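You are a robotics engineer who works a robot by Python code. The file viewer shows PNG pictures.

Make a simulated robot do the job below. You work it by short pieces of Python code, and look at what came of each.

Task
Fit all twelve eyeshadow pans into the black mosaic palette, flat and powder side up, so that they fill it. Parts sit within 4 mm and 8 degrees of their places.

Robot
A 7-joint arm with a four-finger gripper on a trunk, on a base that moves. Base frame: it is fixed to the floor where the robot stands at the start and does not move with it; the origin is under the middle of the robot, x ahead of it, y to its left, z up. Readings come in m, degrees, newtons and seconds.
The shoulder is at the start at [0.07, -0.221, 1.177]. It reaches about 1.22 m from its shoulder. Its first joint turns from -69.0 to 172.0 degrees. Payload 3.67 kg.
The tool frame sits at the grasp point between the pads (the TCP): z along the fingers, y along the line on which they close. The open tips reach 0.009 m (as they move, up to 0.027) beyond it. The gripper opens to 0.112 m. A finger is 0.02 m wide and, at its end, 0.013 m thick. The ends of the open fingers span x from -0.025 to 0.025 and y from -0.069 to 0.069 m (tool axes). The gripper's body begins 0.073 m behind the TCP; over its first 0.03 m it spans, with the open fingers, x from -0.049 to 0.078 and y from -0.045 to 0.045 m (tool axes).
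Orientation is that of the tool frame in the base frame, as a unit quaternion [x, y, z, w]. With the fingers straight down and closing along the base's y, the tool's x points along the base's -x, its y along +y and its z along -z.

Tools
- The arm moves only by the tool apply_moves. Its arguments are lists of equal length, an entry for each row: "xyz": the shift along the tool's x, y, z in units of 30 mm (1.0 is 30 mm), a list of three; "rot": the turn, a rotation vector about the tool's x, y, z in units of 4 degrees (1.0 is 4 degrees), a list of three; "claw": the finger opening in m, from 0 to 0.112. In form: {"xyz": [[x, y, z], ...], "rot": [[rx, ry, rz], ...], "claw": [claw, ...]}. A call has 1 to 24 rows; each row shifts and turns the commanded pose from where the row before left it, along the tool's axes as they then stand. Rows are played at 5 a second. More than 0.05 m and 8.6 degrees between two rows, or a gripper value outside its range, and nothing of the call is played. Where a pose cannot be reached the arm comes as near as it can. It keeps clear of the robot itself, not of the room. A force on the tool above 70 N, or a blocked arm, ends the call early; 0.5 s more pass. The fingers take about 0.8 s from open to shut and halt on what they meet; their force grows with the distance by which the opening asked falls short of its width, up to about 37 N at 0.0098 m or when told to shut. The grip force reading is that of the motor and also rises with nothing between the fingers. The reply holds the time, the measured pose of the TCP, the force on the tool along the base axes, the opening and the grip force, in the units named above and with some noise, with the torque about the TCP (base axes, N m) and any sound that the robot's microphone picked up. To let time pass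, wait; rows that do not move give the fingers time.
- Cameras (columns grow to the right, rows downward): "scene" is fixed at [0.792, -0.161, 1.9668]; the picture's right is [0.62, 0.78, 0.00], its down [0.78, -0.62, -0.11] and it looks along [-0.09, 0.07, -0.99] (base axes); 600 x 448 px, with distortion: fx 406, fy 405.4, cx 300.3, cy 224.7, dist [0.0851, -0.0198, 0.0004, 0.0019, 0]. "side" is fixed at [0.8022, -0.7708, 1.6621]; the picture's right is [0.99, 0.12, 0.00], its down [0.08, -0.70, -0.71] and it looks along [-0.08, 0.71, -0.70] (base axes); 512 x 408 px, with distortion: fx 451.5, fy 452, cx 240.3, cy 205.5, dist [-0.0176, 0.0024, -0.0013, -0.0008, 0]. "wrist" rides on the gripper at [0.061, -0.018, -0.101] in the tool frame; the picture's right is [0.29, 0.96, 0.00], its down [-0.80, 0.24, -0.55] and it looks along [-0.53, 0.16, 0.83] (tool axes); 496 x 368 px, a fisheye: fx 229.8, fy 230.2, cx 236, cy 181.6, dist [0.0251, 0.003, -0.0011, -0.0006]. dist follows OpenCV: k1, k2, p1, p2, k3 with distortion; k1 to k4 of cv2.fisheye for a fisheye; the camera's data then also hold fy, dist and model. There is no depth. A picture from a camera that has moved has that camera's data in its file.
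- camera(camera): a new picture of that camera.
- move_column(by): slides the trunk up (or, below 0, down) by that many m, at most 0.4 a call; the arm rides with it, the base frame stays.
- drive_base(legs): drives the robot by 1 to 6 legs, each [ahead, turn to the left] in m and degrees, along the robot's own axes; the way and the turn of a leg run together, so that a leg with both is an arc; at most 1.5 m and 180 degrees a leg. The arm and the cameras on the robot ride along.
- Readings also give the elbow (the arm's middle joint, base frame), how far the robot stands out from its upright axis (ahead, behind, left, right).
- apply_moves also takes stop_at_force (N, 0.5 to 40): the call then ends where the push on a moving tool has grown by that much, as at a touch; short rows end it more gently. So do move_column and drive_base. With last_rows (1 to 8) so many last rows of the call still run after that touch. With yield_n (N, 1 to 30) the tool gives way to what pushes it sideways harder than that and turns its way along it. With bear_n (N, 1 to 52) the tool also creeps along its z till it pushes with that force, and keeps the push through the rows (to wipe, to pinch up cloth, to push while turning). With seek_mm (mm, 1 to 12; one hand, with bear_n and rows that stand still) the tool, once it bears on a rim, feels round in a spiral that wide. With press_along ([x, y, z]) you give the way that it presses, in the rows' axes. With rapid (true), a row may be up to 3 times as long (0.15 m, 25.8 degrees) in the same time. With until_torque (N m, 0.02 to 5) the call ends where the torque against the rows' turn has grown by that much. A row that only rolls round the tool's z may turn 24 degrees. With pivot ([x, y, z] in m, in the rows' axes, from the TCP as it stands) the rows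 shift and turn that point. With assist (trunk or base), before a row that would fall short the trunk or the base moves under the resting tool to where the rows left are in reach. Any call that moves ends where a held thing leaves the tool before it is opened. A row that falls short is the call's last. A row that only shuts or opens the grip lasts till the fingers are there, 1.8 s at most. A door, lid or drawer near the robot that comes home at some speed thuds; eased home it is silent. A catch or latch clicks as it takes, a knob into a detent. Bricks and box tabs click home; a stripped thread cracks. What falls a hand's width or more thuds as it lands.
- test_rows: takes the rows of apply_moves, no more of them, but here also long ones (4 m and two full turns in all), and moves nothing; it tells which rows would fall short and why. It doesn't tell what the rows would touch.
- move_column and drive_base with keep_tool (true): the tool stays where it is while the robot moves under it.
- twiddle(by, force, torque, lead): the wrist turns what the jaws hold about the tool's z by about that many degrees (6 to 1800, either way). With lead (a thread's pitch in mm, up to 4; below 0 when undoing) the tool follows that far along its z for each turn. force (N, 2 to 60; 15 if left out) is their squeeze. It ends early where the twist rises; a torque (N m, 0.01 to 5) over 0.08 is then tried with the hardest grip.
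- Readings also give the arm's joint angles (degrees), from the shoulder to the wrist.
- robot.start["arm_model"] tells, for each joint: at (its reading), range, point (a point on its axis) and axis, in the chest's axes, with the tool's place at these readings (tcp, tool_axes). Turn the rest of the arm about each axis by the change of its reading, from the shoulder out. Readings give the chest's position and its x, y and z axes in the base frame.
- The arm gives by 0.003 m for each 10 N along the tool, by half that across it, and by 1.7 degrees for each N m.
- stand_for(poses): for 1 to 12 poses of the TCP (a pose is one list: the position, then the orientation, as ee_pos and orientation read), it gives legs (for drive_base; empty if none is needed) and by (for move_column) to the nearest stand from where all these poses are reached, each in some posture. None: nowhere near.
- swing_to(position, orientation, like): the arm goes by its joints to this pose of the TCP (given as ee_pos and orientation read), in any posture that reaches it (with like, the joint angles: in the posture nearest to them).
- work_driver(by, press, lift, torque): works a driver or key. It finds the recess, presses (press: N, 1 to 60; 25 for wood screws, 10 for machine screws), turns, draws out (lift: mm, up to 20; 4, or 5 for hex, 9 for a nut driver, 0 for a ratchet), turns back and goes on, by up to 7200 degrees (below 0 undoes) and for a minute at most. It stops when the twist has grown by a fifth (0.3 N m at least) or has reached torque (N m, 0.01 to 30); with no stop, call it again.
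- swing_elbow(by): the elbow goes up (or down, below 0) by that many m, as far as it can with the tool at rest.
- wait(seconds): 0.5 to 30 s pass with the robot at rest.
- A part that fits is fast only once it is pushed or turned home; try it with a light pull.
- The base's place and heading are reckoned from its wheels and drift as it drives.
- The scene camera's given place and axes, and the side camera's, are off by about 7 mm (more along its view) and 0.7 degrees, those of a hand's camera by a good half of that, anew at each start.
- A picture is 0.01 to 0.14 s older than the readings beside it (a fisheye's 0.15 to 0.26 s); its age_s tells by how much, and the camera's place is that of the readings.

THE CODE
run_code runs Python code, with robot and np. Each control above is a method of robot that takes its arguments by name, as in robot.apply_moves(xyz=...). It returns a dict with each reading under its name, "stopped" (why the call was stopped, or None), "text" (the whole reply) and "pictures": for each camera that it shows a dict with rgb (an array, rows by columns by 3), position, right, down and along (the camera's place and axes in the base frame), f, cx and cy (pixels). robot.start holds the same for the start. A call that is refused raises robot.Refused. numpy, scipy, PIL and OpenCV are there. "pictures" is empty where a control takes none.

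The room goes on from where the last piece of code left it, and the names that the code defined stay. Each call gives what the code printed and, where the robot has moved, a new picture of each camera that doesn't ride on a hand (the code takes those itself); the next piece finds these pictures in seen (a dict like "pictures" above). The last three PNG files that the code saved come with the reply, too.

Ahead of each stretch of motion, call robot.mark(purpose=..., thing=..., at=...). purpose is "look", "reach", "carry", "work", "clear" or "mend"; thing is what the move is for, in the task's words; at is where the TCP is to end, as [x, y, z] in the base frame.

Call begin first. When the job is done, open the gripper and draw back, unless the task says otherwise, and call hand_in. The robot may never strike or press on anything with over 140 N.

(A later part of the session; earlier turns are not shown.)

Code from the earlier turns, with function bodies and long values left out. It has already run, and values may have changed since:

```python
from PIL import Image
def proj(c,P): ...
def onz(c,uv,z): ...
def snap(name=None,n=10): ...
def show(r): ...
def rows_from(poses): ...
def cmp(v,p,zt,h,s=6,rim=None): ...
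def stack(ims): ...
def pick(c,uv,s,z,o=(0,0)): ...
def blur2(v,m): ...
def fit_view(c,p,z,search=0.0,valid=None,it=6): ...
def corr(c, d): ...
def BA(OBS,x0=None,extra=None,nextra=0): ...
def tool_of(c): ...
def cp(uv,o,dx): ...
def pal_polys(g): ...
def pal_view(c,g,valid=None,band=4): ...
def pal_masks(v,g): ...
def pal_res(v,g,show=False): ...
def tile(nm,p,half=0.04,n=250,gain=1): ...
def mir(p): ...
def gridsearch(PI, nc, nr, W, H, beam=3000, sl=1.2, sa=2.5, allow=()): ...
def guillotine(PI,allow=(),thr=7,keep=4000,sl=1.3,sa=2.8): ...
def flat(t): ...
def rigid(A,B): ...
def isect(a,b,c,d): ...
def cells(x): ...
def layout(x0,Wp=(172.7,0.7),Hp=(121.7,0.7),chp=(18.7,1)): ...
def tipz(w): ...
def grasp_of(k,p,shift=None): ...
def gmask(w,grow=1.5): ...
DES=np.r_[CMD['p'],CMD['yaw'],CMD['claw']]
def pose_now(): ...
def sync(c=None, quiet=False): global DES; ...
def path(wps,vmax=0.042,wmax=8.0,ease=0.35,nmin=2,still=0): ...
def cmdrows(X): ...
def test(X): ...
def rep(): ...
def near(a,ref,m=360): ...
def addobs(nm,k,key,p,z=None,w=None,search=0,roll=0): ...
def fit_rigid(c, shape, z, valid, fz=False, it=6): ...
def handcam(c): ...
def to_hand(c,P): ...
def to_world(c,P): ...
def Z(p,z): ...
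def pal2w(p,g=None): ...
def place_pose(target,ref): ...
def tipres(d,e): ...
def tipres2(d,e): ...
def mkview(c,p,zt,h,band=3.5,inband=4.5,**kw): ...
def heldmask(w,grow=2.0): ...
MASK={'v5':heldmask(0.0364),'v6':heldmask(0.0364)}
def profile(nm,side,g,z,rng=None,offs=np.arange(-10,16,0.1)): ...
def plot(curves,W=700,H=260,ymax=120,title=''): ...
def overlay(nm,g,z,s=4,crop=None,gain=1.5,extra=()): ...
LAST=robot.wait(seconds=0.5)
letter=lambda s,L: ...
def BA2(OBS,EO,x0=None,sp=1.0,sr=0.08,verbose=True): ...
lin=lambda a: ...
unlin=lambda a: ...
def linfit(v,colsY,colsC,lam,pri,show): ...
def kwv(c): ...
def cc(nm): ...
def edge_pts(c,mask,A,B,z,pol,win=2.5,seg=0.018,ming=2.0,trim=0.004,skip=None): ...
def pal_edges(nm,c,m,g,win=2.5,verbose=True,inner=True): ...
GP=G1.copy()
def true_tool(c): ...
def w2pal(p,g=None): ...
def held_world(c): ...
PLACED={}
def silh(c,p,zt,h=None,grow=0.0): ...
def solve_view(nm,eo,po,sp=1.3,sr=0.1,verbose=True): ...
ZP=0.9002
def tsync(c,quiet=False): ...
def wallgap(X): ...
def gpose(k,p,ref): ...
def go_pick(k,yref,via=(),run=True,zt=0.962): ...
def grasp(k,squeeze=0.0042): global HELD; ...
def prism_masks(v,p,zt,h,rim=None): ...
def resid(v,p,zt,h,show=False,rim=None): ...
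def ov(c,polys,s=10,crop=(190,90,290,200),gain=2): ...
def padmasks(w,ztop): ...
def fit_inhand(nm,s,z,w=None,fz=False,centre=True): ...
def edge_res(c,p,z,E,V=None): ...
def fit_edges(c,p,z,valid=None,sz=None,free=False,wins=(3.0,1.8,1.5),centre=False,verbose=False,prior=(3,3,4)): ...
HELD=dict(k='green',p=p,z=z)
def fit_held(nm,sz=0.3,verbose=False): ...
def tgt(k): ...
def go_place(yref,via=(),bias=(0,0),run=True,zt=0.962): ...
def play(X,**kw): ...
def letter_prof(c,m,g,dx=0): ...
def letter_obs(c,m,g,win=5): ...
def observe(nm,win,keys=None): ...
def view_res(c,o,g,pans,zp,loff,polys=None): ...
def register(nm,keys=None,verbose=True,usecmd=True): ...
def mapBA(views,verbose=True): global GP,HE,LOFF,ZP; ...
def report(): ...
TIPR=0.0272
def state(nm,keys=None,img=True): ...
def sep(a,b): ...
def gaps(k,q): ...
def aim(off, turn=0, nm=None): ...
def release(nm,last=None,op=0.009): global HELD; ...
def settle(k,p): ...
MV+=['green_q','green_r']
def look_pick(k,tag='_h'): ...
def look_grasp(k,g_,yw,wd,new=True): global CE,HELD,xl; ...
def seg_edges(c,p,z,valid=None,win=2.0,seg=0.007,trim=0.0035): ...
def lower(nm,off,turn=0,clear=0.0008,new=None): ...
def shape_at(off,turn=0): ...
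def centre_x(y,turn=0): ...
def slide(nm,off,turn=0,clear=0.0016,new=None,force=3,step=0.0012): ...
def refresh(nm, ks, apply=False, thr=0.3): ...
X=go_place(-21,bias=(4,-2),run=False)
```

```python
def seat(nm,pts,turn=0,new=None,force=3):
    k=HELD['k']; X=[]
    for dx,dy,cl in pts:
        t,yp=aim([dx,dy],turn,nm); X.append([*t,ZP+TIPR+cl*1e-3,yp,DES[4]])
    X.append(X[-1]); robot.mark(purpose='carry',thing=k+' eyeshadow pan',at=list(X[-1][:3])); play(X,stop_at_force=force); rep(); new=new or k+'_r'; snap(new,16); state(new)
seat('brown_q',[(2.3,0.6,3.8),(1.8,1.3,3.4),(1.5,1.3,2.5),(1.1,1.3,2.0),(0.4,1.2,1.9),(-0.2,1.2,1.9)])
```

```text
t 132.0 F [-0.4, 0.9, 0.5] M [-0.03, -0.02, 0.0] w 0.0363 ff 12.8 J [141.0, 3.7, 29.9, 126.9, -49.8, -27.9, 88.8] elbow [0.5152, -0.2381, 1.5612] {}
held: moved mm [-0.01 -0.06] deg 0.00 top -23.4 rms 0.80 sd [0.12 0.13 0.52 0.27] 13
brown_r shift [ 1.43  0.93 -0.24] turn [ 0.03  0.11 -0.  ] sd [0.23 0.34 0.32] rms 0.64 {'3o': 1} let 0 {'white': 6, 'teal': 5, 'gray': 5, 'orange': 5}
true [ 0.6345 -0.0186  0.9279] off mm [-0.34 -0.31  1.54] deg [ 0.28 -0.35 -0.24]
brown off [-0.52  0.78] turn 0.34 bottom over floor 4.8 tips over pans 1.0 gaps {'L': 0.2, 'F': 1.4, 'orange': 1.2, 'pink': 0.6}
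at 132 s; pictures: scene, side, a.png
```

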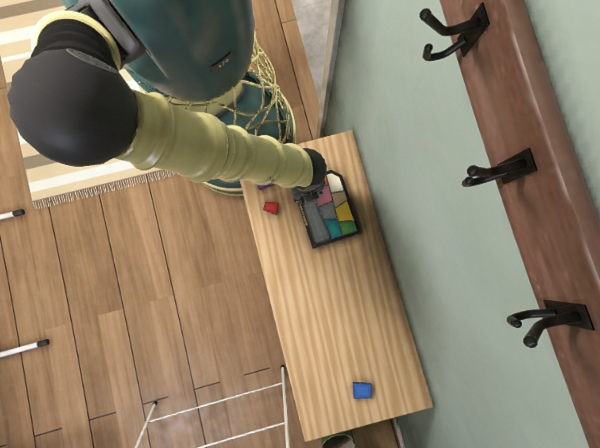

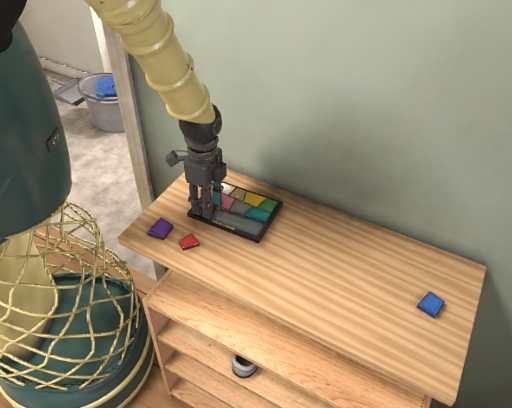

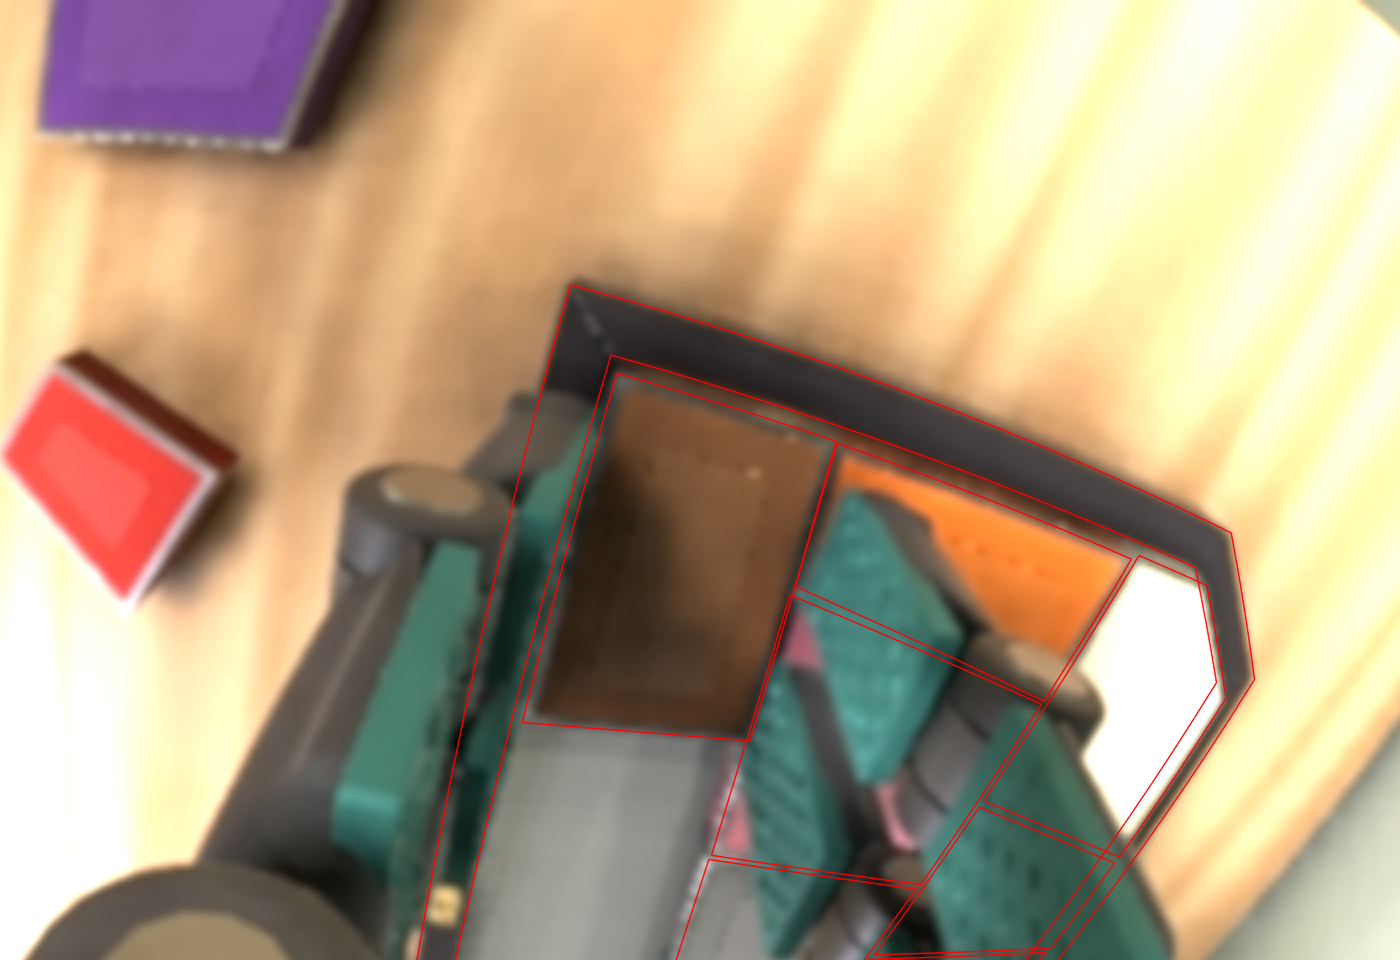

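```python
release('brown_r'); refresh('brown_s',['orange','pink'])
```

```text
t 133.0 F [-0.8, 0.3, -0.3] M [-0.05, 0.04, 0.01] w 0.0449 ff 0.1 J [141.0, 3.7, 29.9, 126.9, -49.8, -27.9, 88.8] elbow [0.5156, -0.2368, 1.561] {}
brown_s shift [1.54 0.6  0.09] turn [0.05 0.13 0.06] sd [0.22 0.26 0.3 ] rms 0.80 {'0i': 3, '3o': 1} let 0 {'white': 5, 'teal': 6, 'gray': 7, 'orange': 6, 'pink': 5}
brown top height off seat 0.4 (sd 0.4) rms 0.49 20
  moved on release [ 1.47 -0.67] 0.26 deg rms 0.53
map rms 0.43 [700.28   0.22 -20.77 173.29 121.17  18.29   8.2  894.52 899.74  -0.65   0.08  -0.06  -0.14] sd [0.22 0.18 0.15 0.05 0.21 0.2 ]
  white   off [0.25 0.1 ] turn 0.1;  green   off [0.17 0.12] turn -0.0;  yellow  off [ 0.83 -0.17] turn 0.7;  tan     off [0.59 0.06] turn 0.1;  teal    off [-0.27 -0.11] turn -0.2;  gray    off [0.41 0.28] turn -0.3;  orange  off [0.82 0.6 ] turn -0.5;  pink    off [0.5 0.6] turn 0.2;  brown   off [0.93 0.23] turn 0.6;
{'L': 1.6, 'F': 0.7, 'orange': 1.9, 'pink': 1.3}
true [ 0.6344 -0.0188  0.9277] off mm [-0.43 -0.45  1.34] deg [ 0.35 -0.34 -0.21]
brown_s shift [ 1.35  0.84 -0.1 ] turn [0.04 0.08 0.04] sd [0.23 0.23 0.26] rms 0.48 {'0i': 1, '3o': 1} let 0 {'white': 5, 'teal': 6, 'gray': 7, 'brown': 14}
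  orange moved [-0.23  0.07] 0.41 deg rms 0.42 n 9 edges [0, 1, 2] sd [0.07 0.09 0.26]
  pink moved [-0.36  0.19] -0.08 deg rms 0.25 n 5 edges [2, 3] sd [0.22 0.11 0.31]
at 133 s; pictures: scene, side, a.png
```

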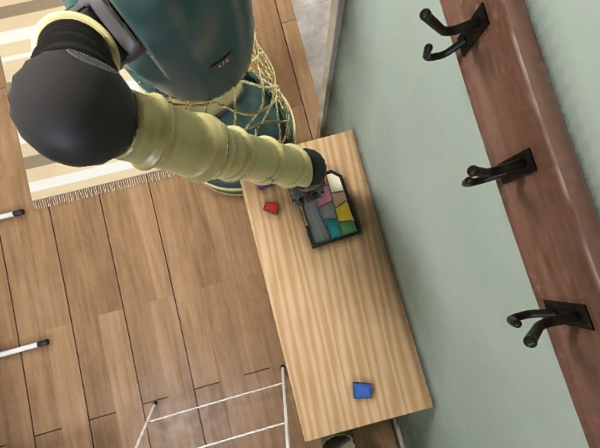

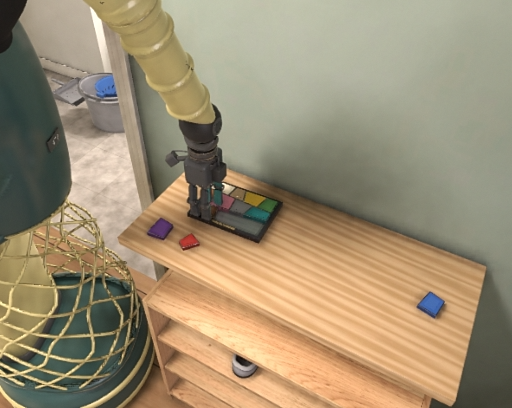

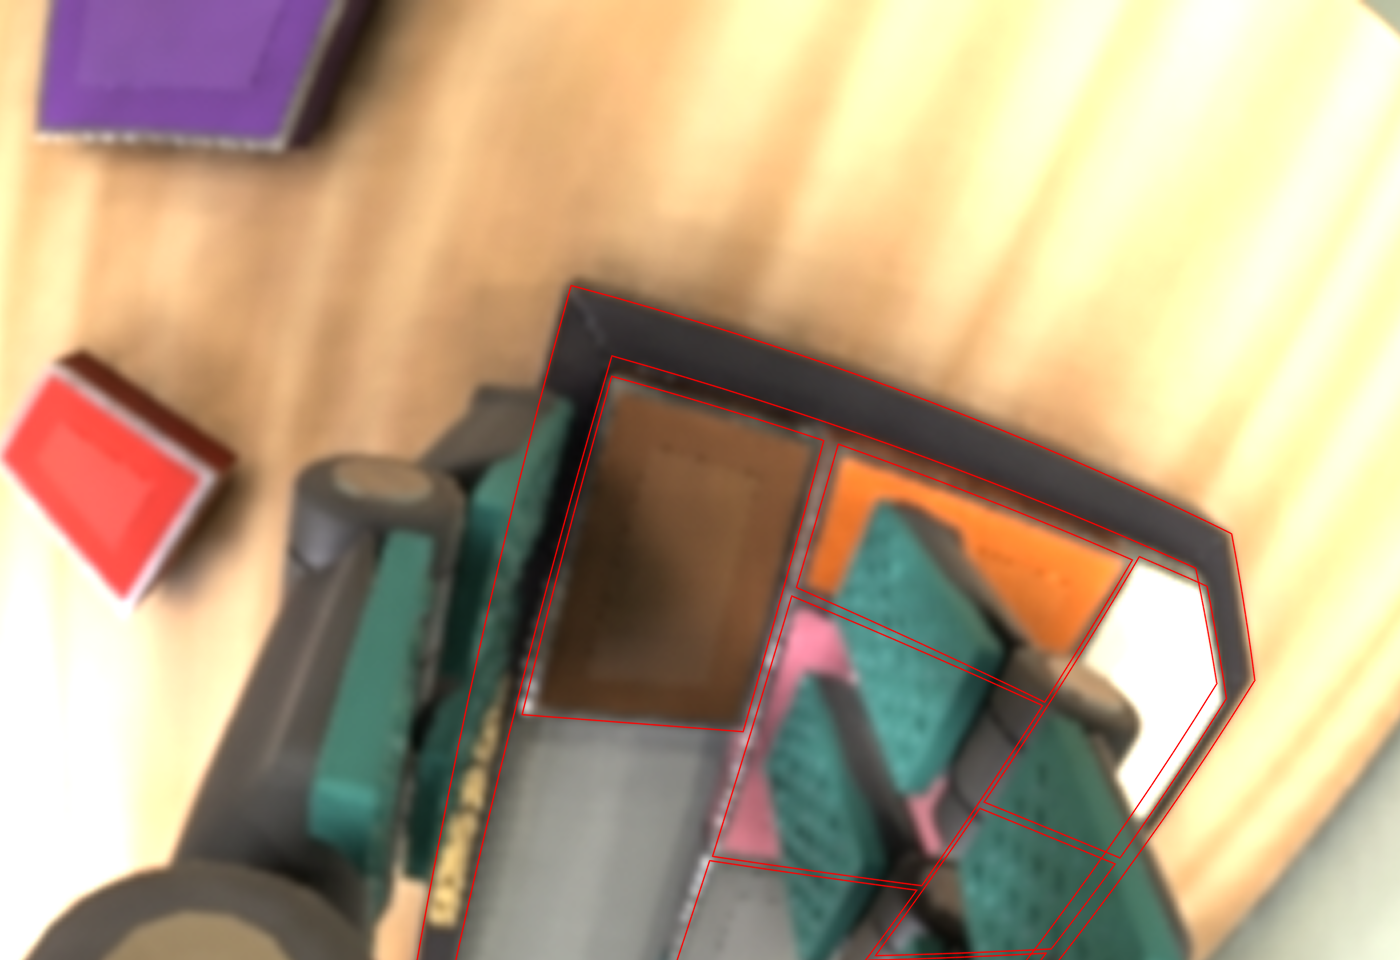

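```python
X=go_pick('blue',-36,run=False); go_pick('blue',-36)
```

```text
blue rows 16 yaw -20 -> -35 wall 0.102 every row is in reach
blue rows 16 yaw -20 -> -35 wall 0.102 every row is in reach
t 136.6 F [-0.1, 0.0, 0.1] M [-0.02, -0.03, 0.01] w 0.0609 ff 0.0 J [105.4, 11.4, 33.1, 41.4, -37.0, -71.0, 47.9] elbow [0.6619, -0.3041, 1.2831] {}
height: by command 0.0, by size 0.0, used 0.0 mm | moved [-1.5  0.7] 0.3 rms 0.17 17
seen  [39.2 43.5 33.7 46.8] [84.5 88.3 97.1 90.1]
slot  [38.7 43.5 34.  46.9] [84.7 89.3 96.  90. ]
true [ 1.123  -0.2274  0.9358] off mm [-3.43 -3.63  1.09] deg [ 0.15 -0.33 -0.34]
at 137 s; pictures: scene, side, a.png
```

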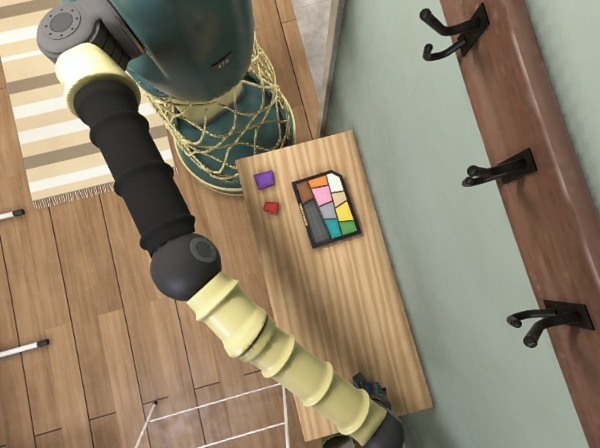

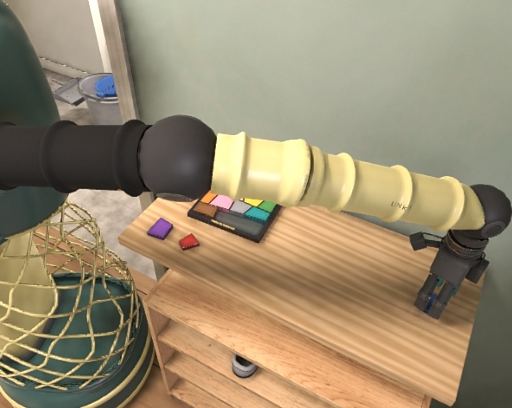

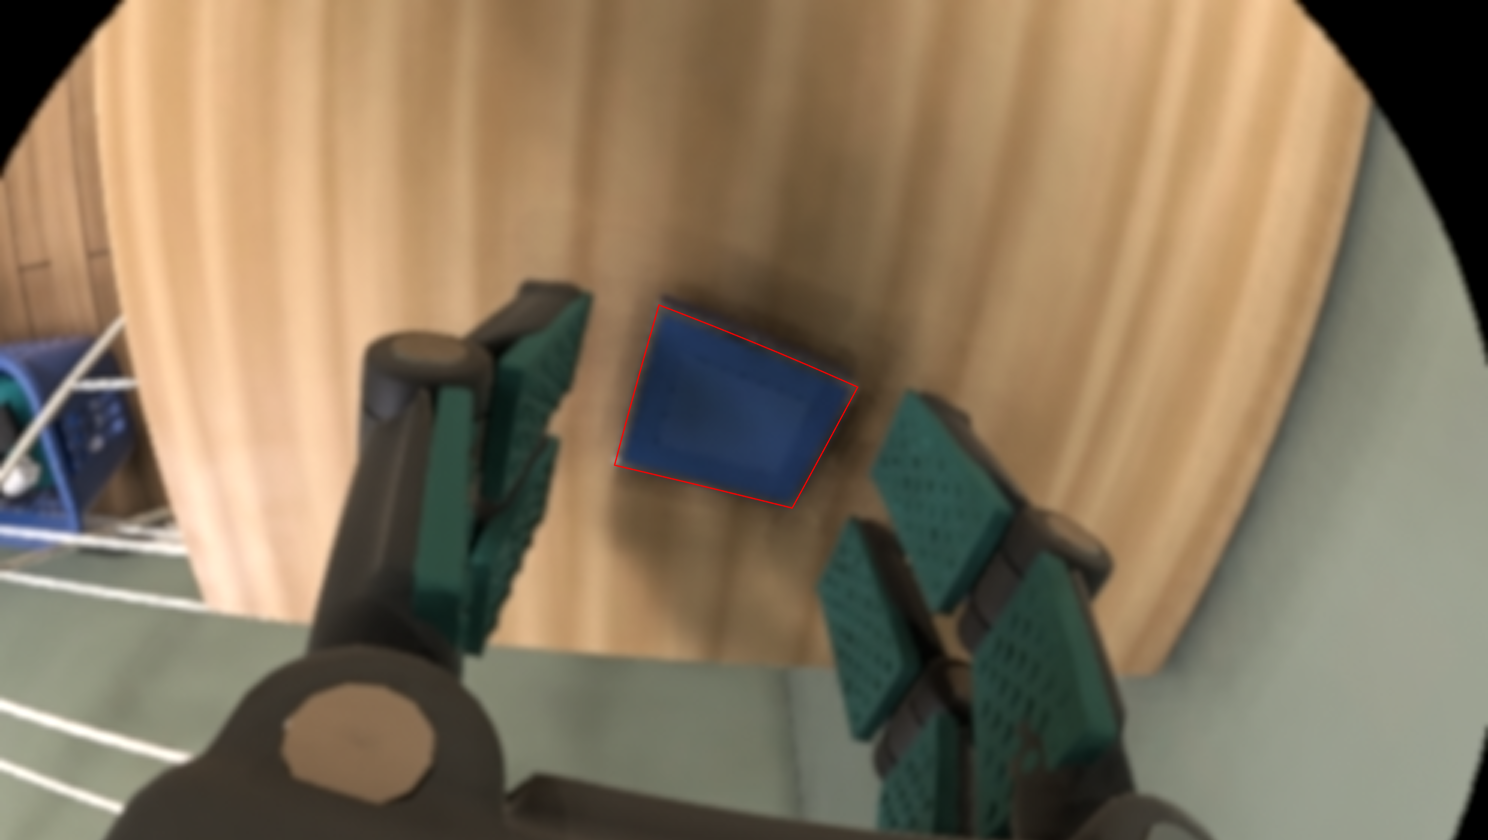

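```python
GZ=0.0235
grasp('blue'); print(TIPR+HELD['z'], LAST['finger_force']); X=go_place(165,bias=(-4,-3),run=False); print(wallgap(X).round(3))
```

```text
t 138.7 F [0.5, 0.2, -0.5] M [0.0, -0.01, -0.02] w 0.0471 ff 13.3 J [103.9, 10.9, 32.7, 40.4, -36.6, -70.2, 48.6] elbow [0.6671, -0.3026, 1.2709] {}
width seen 46.6 read 47.1
held: moved mm [-0.25 -0.3 ] deg 0.12 top -24.5 rms 0.52 sd [0.23 0.14 0.43 0.45] 17
depth 2.7 y [-23.7 -23.6  19.9  23. ]
layout rms 0.37 [173.36 121.09  18.07   0.65   0.8   86.81  76.57  32.3   48.41  58.32  84.52 142.96  53.27  95.58 132.96  30.45  75.07 125.34  24.57  78.98 115.15  51.33
  87.88 132.79  58.54  83.21 138.19]
0.0027407773591933554 13.3
blue rows 27 yaw -36 -> 164 wall 0.107 every row is in reach
[0.112 0.115 0.113 0.111 0.109 0.109 0.109 0.107 0.107 0.107 0.109 0.111 0.115 0.113 0.11  0.108 0.108 0.109 0.111 0.112 0.112 0.113 0.116 0.119 0.117 0.116
 0.116]
at 139 s; pictures: scene, side, b.png
```

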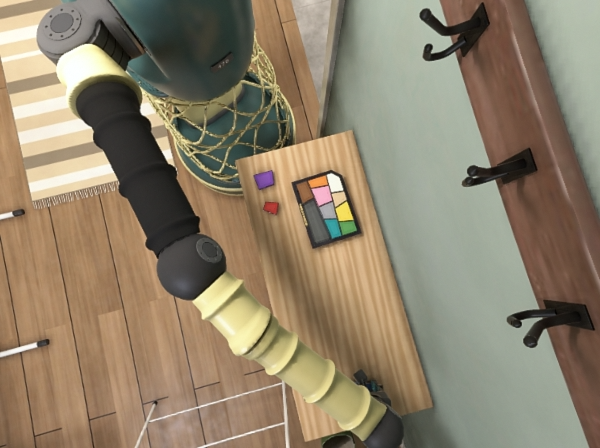

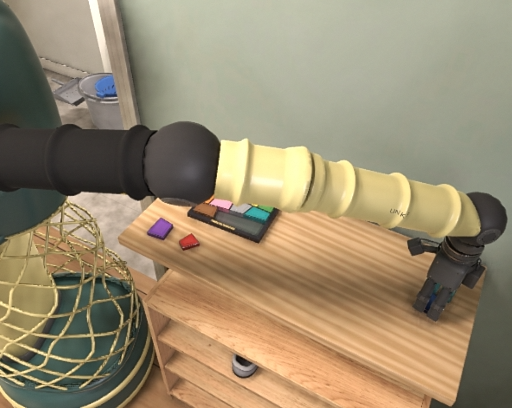

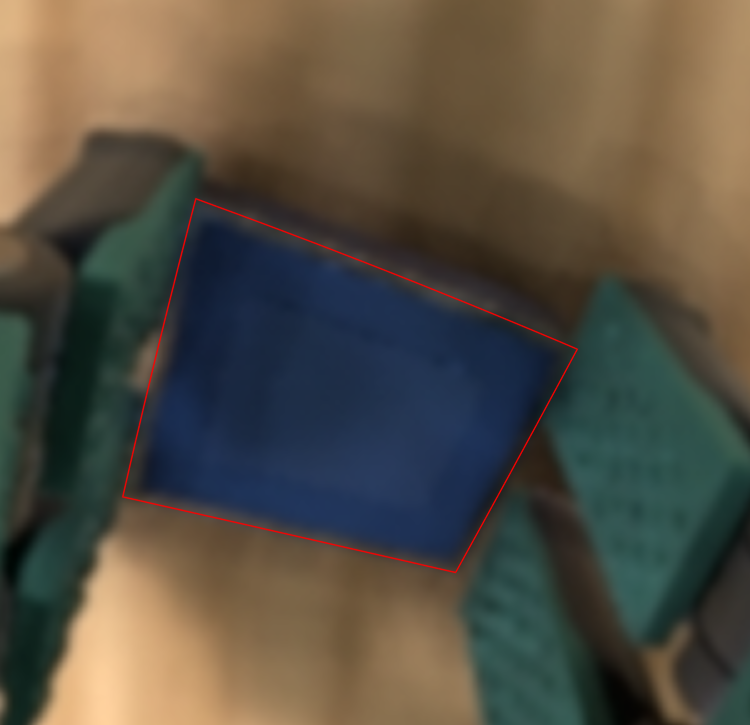

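```python
go_place(165,bias=(-3.8,-4)); state('blue_p')
```

```text
blue rows 27 yaw -36 -> 164 wall 0.107 every row is in reach
t 144.8 F [0.5, 0.7, -0.9] M [0.03, -0.03, -0.02] w 0.0471 ff 13.1 J [118.1, 30.2, 53.8, 114.0, -74.6, -62.0, -91.8] elbow [0.5796, -0.4595, 1.373] {}
held: moved mm [0.2  0.15] deg 0.55 top -24.8 rms 0.75 sd [0.13 0.07 0.33 0.22] 17
blue_p shift [-1.65 -0.73  1.86] turn [ 0.05 -0.02  0.02] sd [0.25 0.34 0.3 ] rms 0.72 {'0o': 2, '1i': 2, '2o': 5} let 1 {'green': 9, 'yellow': 8, 'teal': 2, 'brown': 8}
true [ 0.7471 -0.0609  0.9426] off mm [-1.47 -2.58  3.18] deg [ 0.12 -0.24 -0.52]
blue off [-2.43 -2.39] turn 0.03 bottom over floor 18.1 tips over pans 15.7 gaps {'R': 3.2, 'F': -1.5, 'teal': 3.2}
at 145 s; pictures: scene, side, a.png
```

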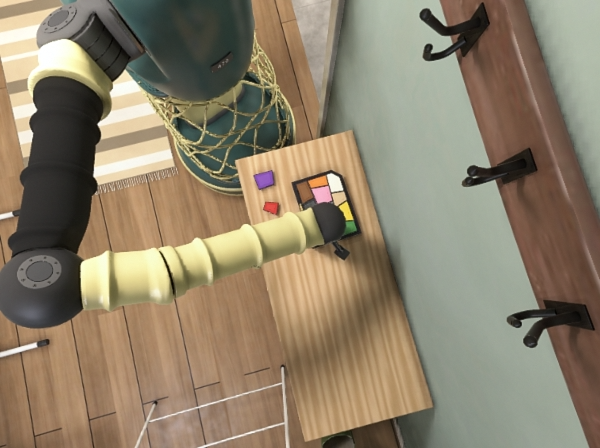

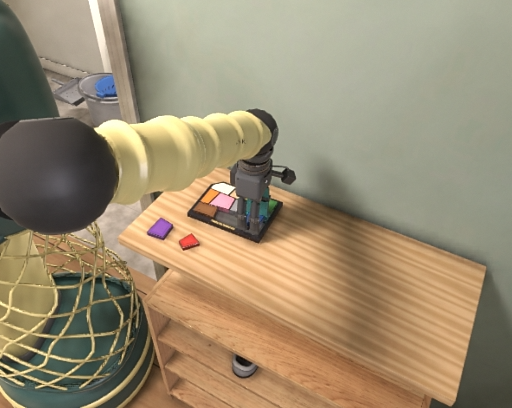

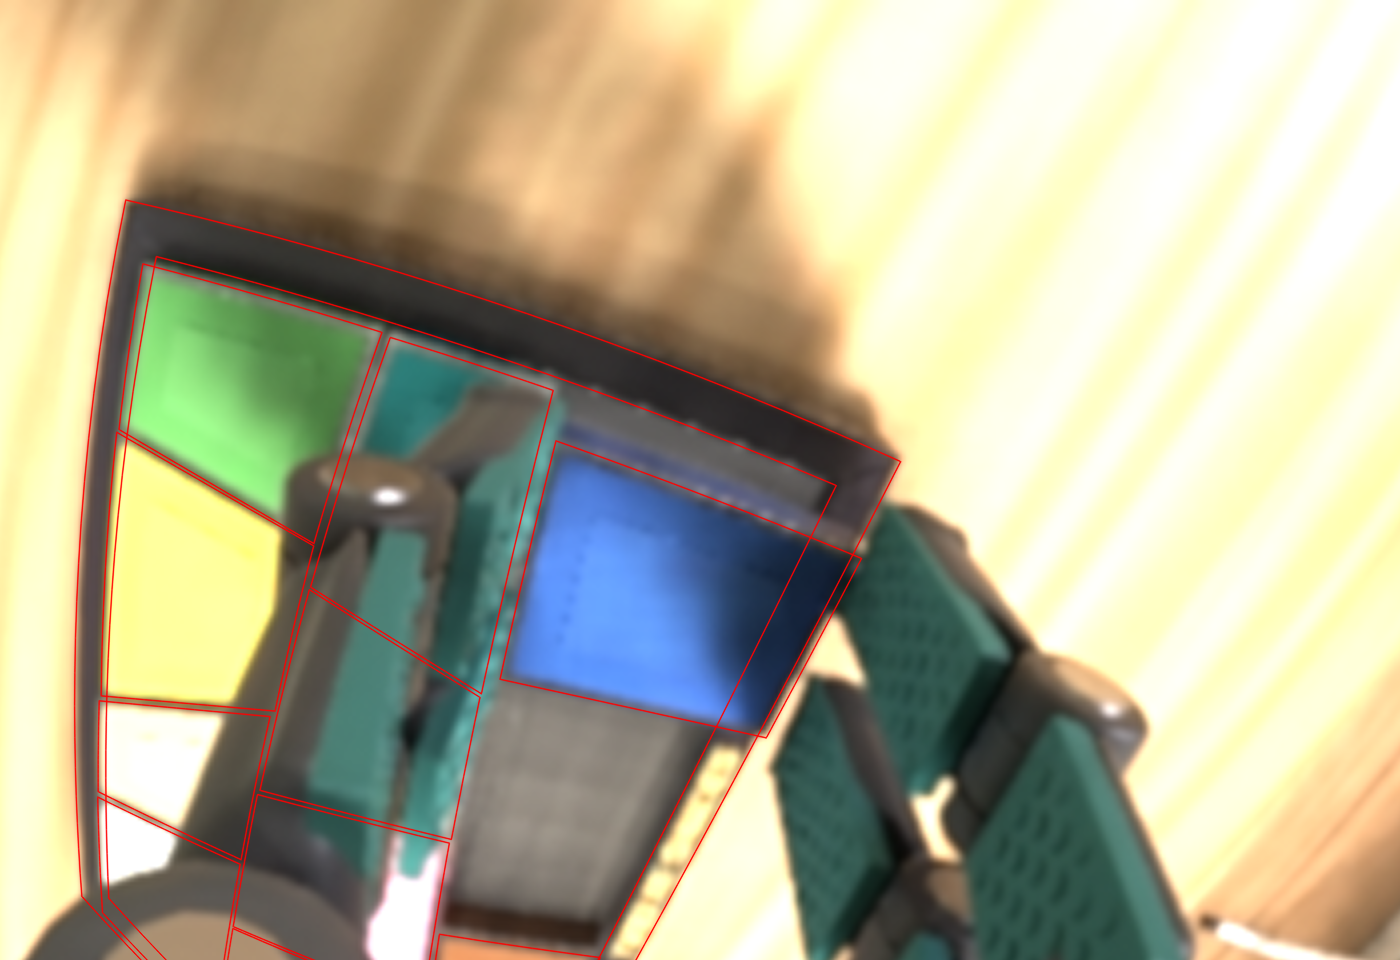

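```python
for o in ([-2.5,-1.5],[-1.5,0.8],[0,0.8],[0.3,1.0]): print(o,gaps('blue',shape_at(o)))
lower('blue_p',[-3.0,-1.7],0,clear=0.0054)
def zoom(nm,crop=(170,50,330,240),s=7):
    ex=[(p,ZP) for p in PLACED.values()]
    if HELD: hw=held_world(cc(nm)); ex.append((hw[:,:2],hw[:,2].mean()))
    Image.fromarray(overlay(nm,GP,GP[7]*1e-3,s,crop,extra=ex)).save('a.png')
zoom('blue_q')
```

```text
[-2.5, -1.5] {'R': 3.2, 'F': -0.7, 'teal': 2.3}
[-1.5, 0.8] {'R': 2.2, 'F': 1.6, 'teal': 0.1}
[0, 0.8] {'R': 0.7, 'F': 1.6, 'teal': 0.3}
[0.3, 1.0] {'R': 0.4, 'F': 1.8, 'teal': 0.1}
t 146.3 F [0.1, -0.3, 0.1] M [-0.02, 0.0, 0.02] w 0.0471 ff 12.6 J [117.6, 29.8, 53.3, 114.0, -75.3, -61.2, -91.3] elbow [0.5848, -0.4572, 1.3718] {}
held: moved mm [0.1  0.02] deg 0.01 top -24.9 rms 0.68 sd [0.14 0.07 0.34 0.25] 17
blue_q shift [ 0.   -1.51  1.35] turn [ 0.07 -0.02  0.1 ] sd [0.22 0.33 0.28] rms 0.65 {'0o': 2, '1i': 2, '2o': 5} let 1 {'green': 9, 'yellow': 8, 'teal': 2, 'brown': 5}
true [ 0.7466 -0.0594  0.9328] off mm [-1.67 -1.9   3.65] deg [ 0.14 -0.21 -0.41]
blue off [-3.54 -1.14] turn 0.12 bottom over floor 8.1 tips over pans 5.9 gaps {'R': 4.3, 'F': -0.3, 'teal': 1.9}
at 146 s; pictures: scene, side, a.png
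```

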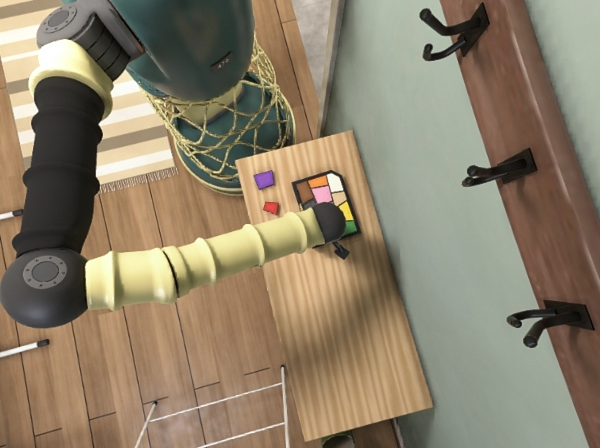

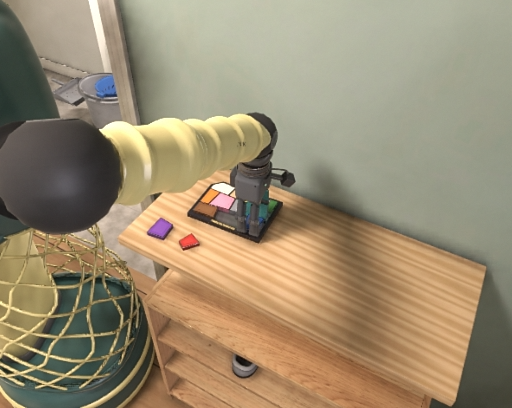

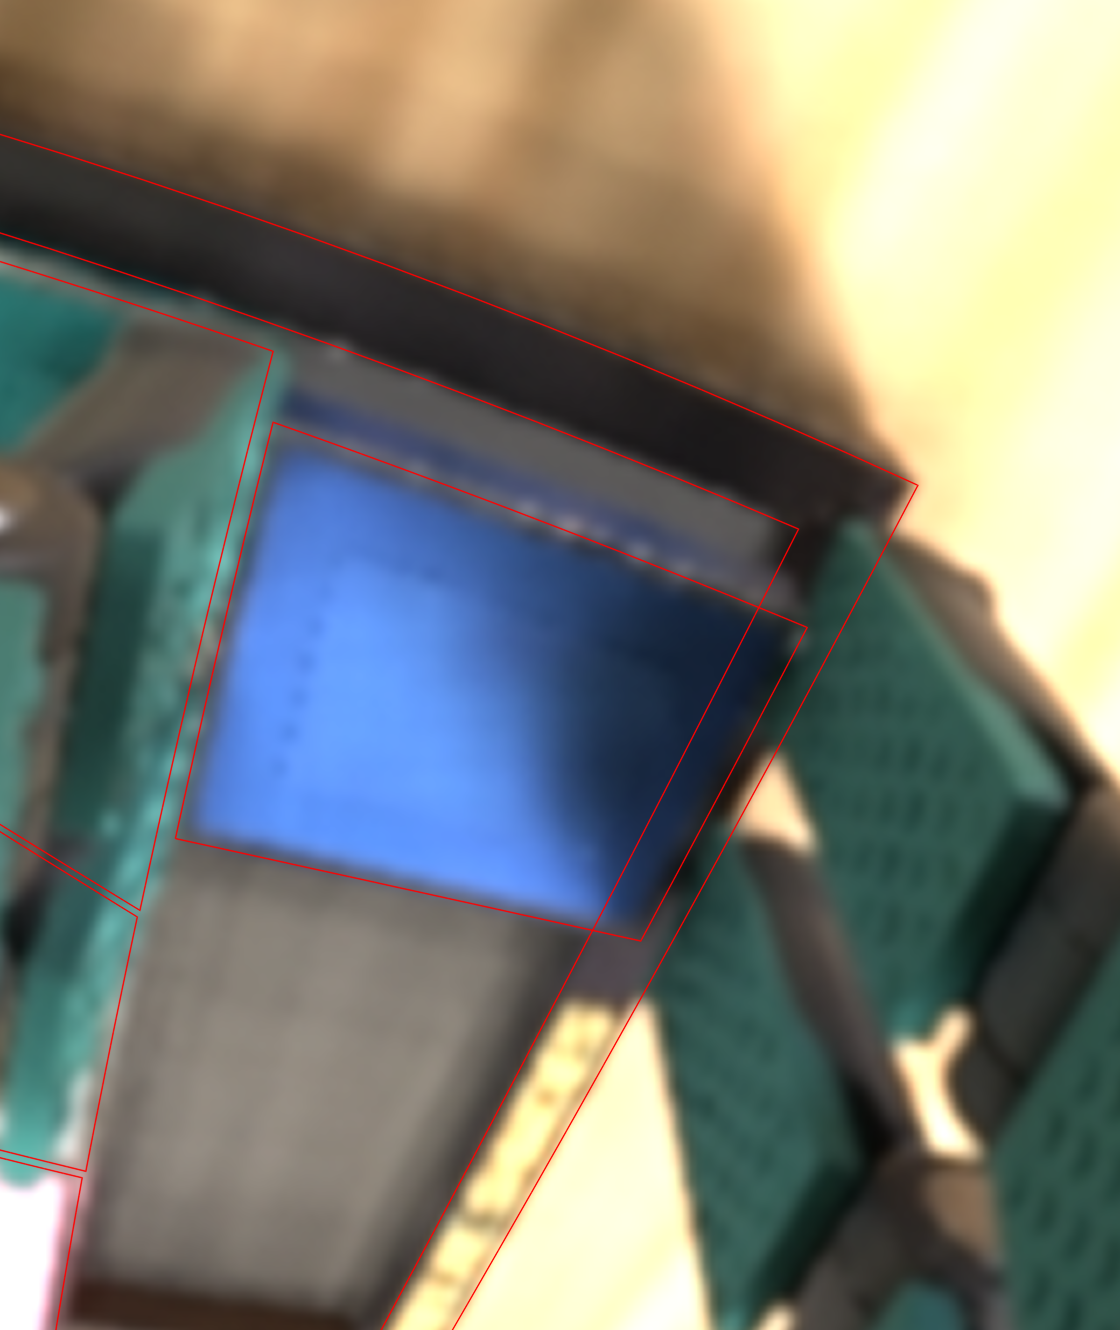

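```python
seat('blue_q',[(-2.7,0.2,5.8),(-2.0,1.1,5.5),(-1.7,1.2,4.4),(-1.4,1.1,3.3),(-0.8,1.0,2.6),(0.0,1.0,2.6)]); zoom('blue_r')
```

```text
t 147.9 F [-0.2, -1.2, -0.8] M [0.0, 0.0, 0.02] w 0.0471 ff 13.2 J [117.0, 29.7, 53.6, 113.4, -75.5, -61.4, -91.5] elbow [0.5858, -0.4565, 1.3713] {}
held: moved mm [ 0.03 -0.  ] deg -0.01 top -25.0 rms 0.64 sd [0.14 0.07 0.33 0.24] 17
blue_r shift [-0.84 -0.67 -0.04] turn [ 0.05 -0.05  0.07] sd [0.27 0.34 0.32] rms 0.43 {'0i': 1, '2o': 5} let 1 {'green': 8, 'yellow': 7, 'brown': 3}
true [ 0.75   -0.0582  0.9279] off mm [-2.29 -1.46  2.02] deg [ 0.19 -0.13 -0.3 ]
blue off [-0.8   1.22] turn 0.10 bottom over floor 3.1 tips over pans 1.0 gaps {'R': 1.6, 'F': 2.0, 'teal': -0.2}
at 148 s; pictures: scene, side, a.png
```

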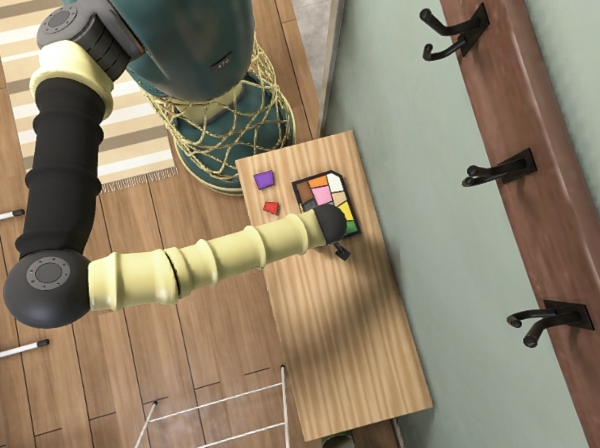

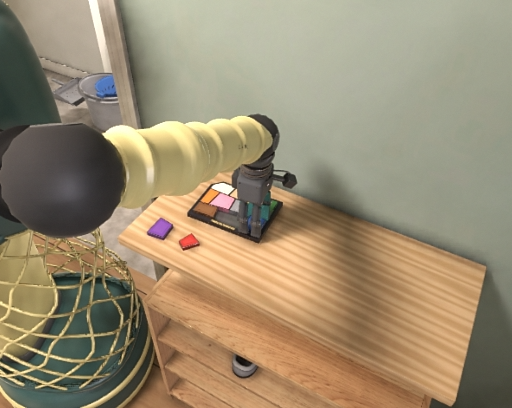

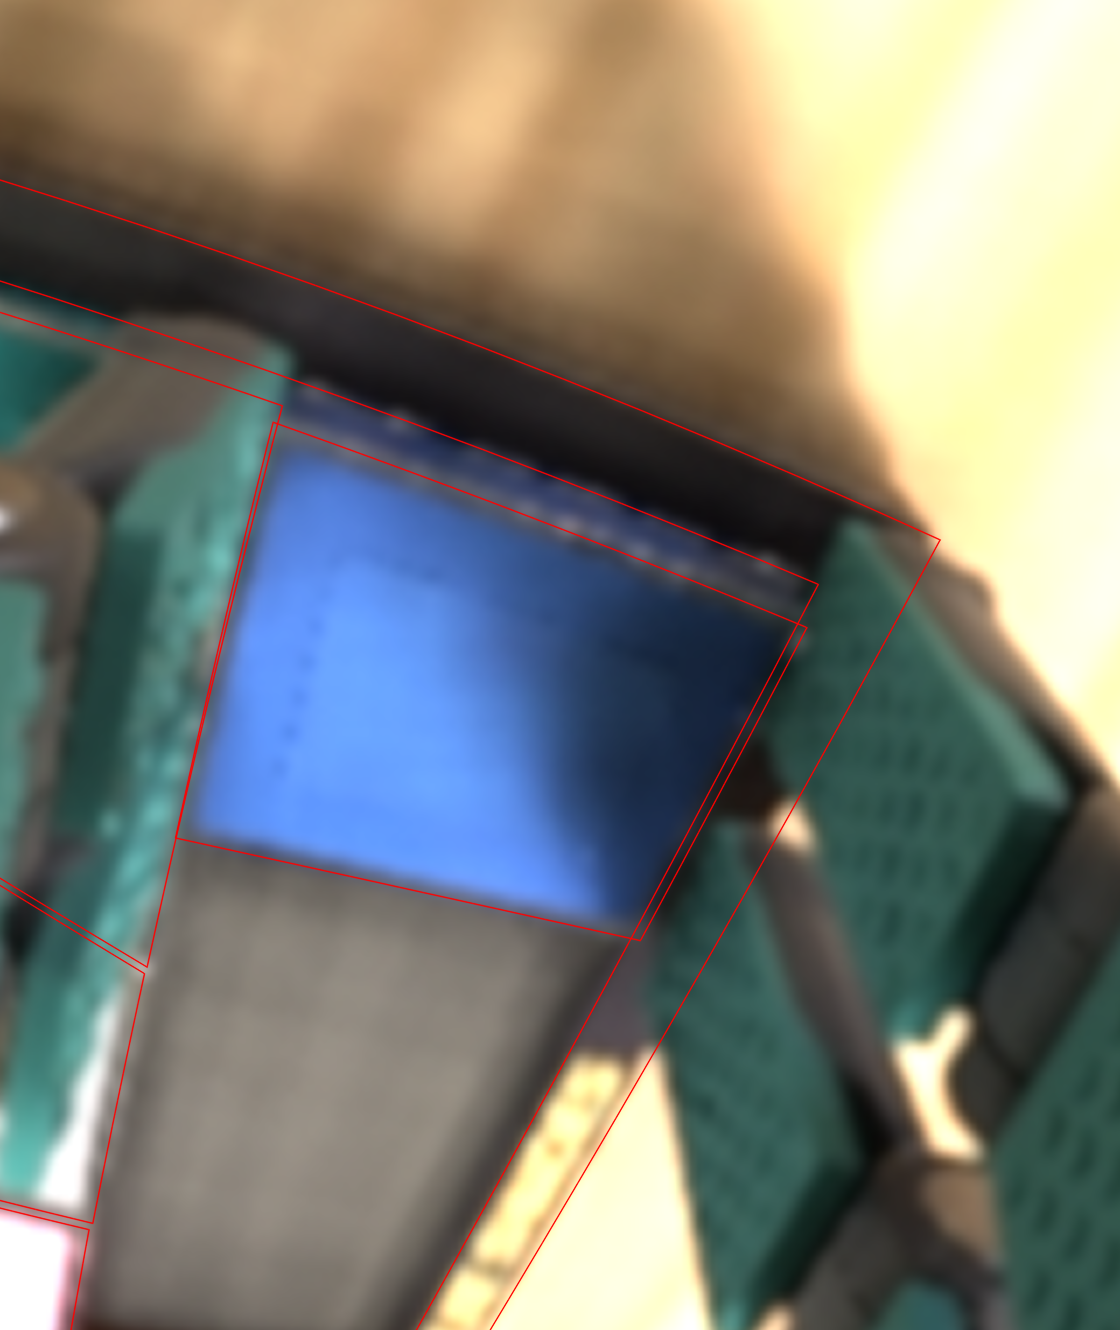

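```python
t_,yp_=aim([0.2,0.9],0,'blue_r'); print((t_-DES[:2])*1000, yp_-DES[3])
release('blue_r',last=[*t_,DES[2]+0.0004,yp_]); refresh('blue_s',['teal'])
```

```text
[ 0.83003614 -0.63539141] -0.09911491568672659
t 149.4 F [0.1, -0.3, -0.1] M [-0.03, -0.03, 0.0] w 0.0563 ff 0.1 J [117.0, 29.7, 53.6, 113.1, -75.2, -61.5, -91.8] elbow [0.5844, -0.4553, 1.3667] {}
blue_s shift [-0.63 -1.48  1.17] turn [ 0.08 -0.01  0.14] sd [0.23 0.28 0.22] rms 0.70 {'0o': 3, '1i': 1, '2o': 5} let 1 {'green': 7, 'yellow': 6, 'teal': 1, 'gray': 4, 'pink': 4, 'brown': 4}
blue top height off seat -1.3 (sd 0.3) rms 0.46 17
  moved on release [-0.8  -0.44] -0.42 deg rms 0.90
map rms 0.44 [700.29   0.23 -20.76 173.27 121.17  18.27   8.2  894.5  899.71  -0.67   0.08  -0.06  -0.15] sd [0.21 0.17 0.15 0.05 0.21 0.19]
  white   off [0.24 0.13] turn 0.1;  green   off [0.18 0.14] turn 0.0;  yellow  off [ 0.82 -0.16] turn 0.7;  tan     off [0.58 0.08] turn 0.1;  teal    off [-0.28 -0.09] turn -0.2;  gray    off [0.4 0.3] turn -0.3;  orange  off [0.81 0.63] turn -0.5;  pink    off [0.47 0.71] turn 0.3;  brown   off [0.91 0.32] turn 0.7;  blue    off [-0.6   0.43] turn -0.4;
{'R': 1.2, 'F': 1.1, 'teal': 0.7}
true [ 0.7517 -0.0596  0.9289] off mm [-1.42 -2.2   2.6 ] deg [ 0.18 -0.16 -0.28]
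blue_s shift [-0.59 -1.44  1.34] turn [ 0.05 -0.04  0.14] sd [0.18 0.24 0.22] rms 0.55 {'0o': 2, '2o': 5} let 1 {'green': 7, 'yellow': 6, 'gray': 4, 'pink': 4, 'brown': 4, 'blue': 12}
  teal moved [0. 0.] 0.00 deg rms 9.00 n 0 edges [] sd [0.8 0.8 1. ]
at 149 s; pictures: scene, side, a.png
```

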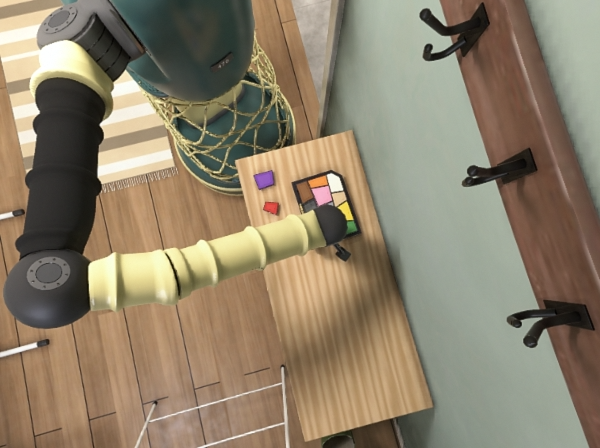

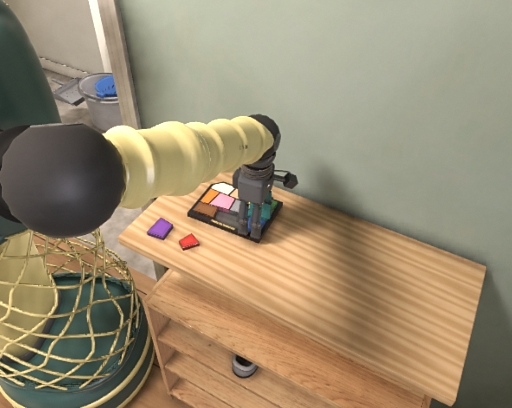

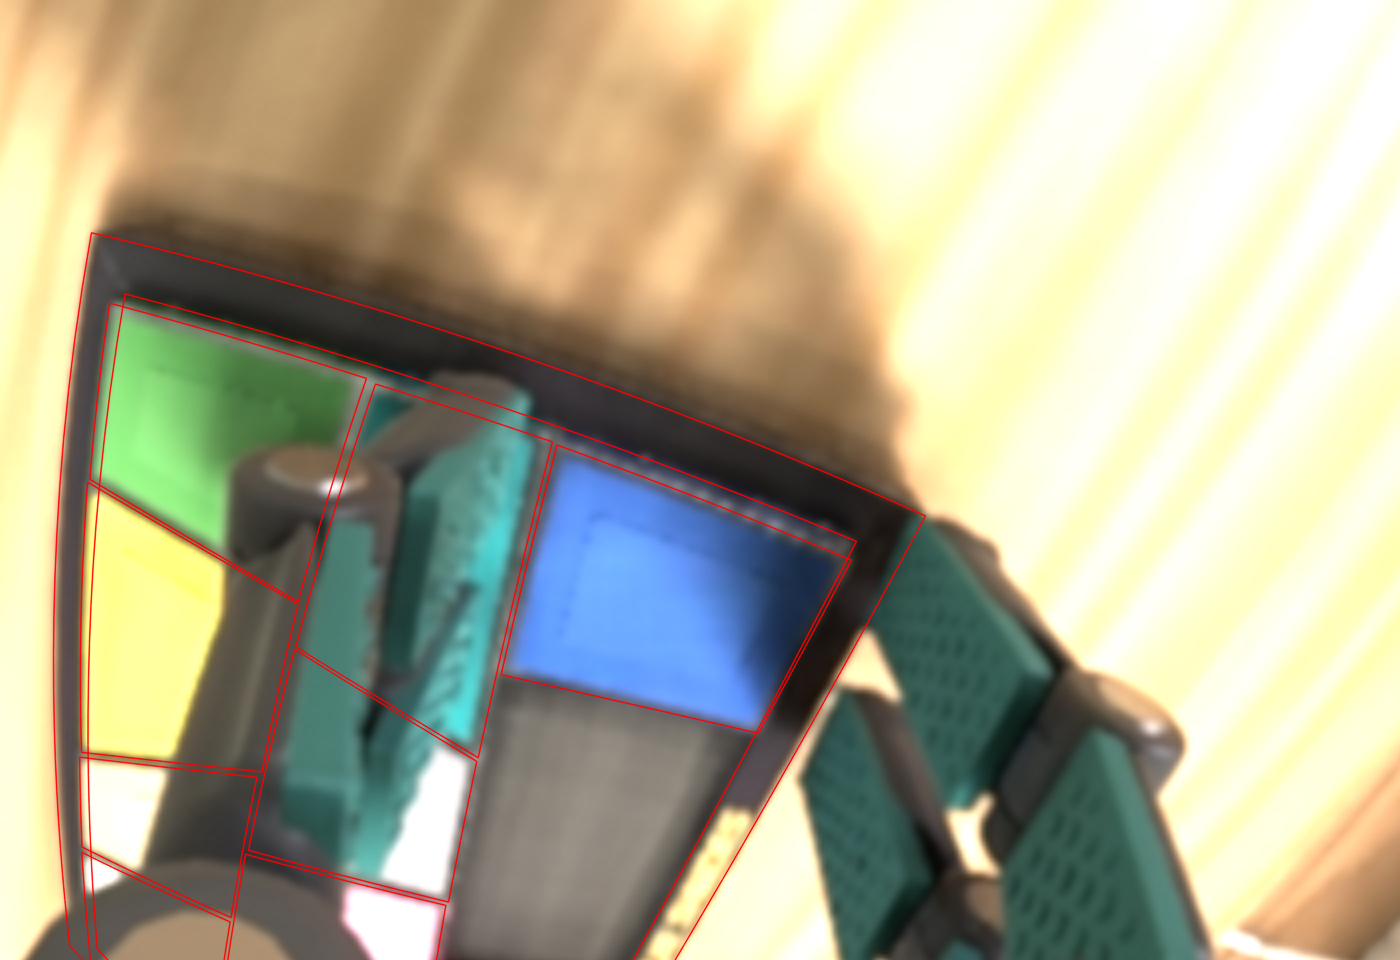

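```python
def rescale(k,nm,f_=0.7):
    c=cc(nm); q,z_,E,e,sd=fit_edges(c,PLACED[k],ZP,MASK[nm],sz=3.0); q2=onz(c,proj(c,Z(q,z_)),ZP)[:,:2]; PLACED[k]=f_*q2+(1-f_)*PLACED[k]; observe(nm,2); mapBA(MV); report()
rescale('blue','blue_s')
go_pick('red',131)
```

```text
map rms 0.44 [700.3    0.24 -20.76 173.29 121.18  18.28   8.2  894.49 899.71  -0.66   0.08  -0.06  -0.15] sd [0.2  0.17 0.14 0.05 0.21 0.19]
  white   off [0.24 0.13] turn 0.1;  green   off [0.18 0.14] turn 0.0;  yellow  off [ 0.82 -0.16] turn 0.7;  tan     off [0.58 0.08] turn 0.1;  teal    off [-0.28 -0.09] turn -0.2;  gray    off [0.4 0.3] turn -0.3;  orange  off [0.82 0.63] turn -0.5;  pink    off [0.47 0.73] turn 0.3;  brown   off [0.92 0.33] turn 0.8;  blue    off [-0.59  0.56] turn -0.6;
red rows 7 yaw 164 -> 131 wall 0.11 every row is in reach
t 151.3 F [-0.3, 0.5, -0.1] M [-0.02, 0.01, 0.0] w 0.0525 ff 0.0 J [126.4, 36.9, 46.4, 134.3, -81.1, -57.0, -47.2] elbow [0.5239, -0.5104, 1.412] {}
height: by command -1.4, by size 2.9, used 1.0 mm | moved [1.  0.8] 0.5 rms 0.18 13
seen  [34.6 36.4 22.7 39.5] [ 77.7  84.2 101.8  96.2]
slot  [35.2 36.4 23.6 39.2] [ 78.1  84.3 101.   96.6]
true [ 0.6063 -0.1143  0.9368] off mm [-1.14  0.33  3.5 ] deg [-0.05 -0.02 -0.29]
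at 151 s; pictures: scene, side, a.png
```

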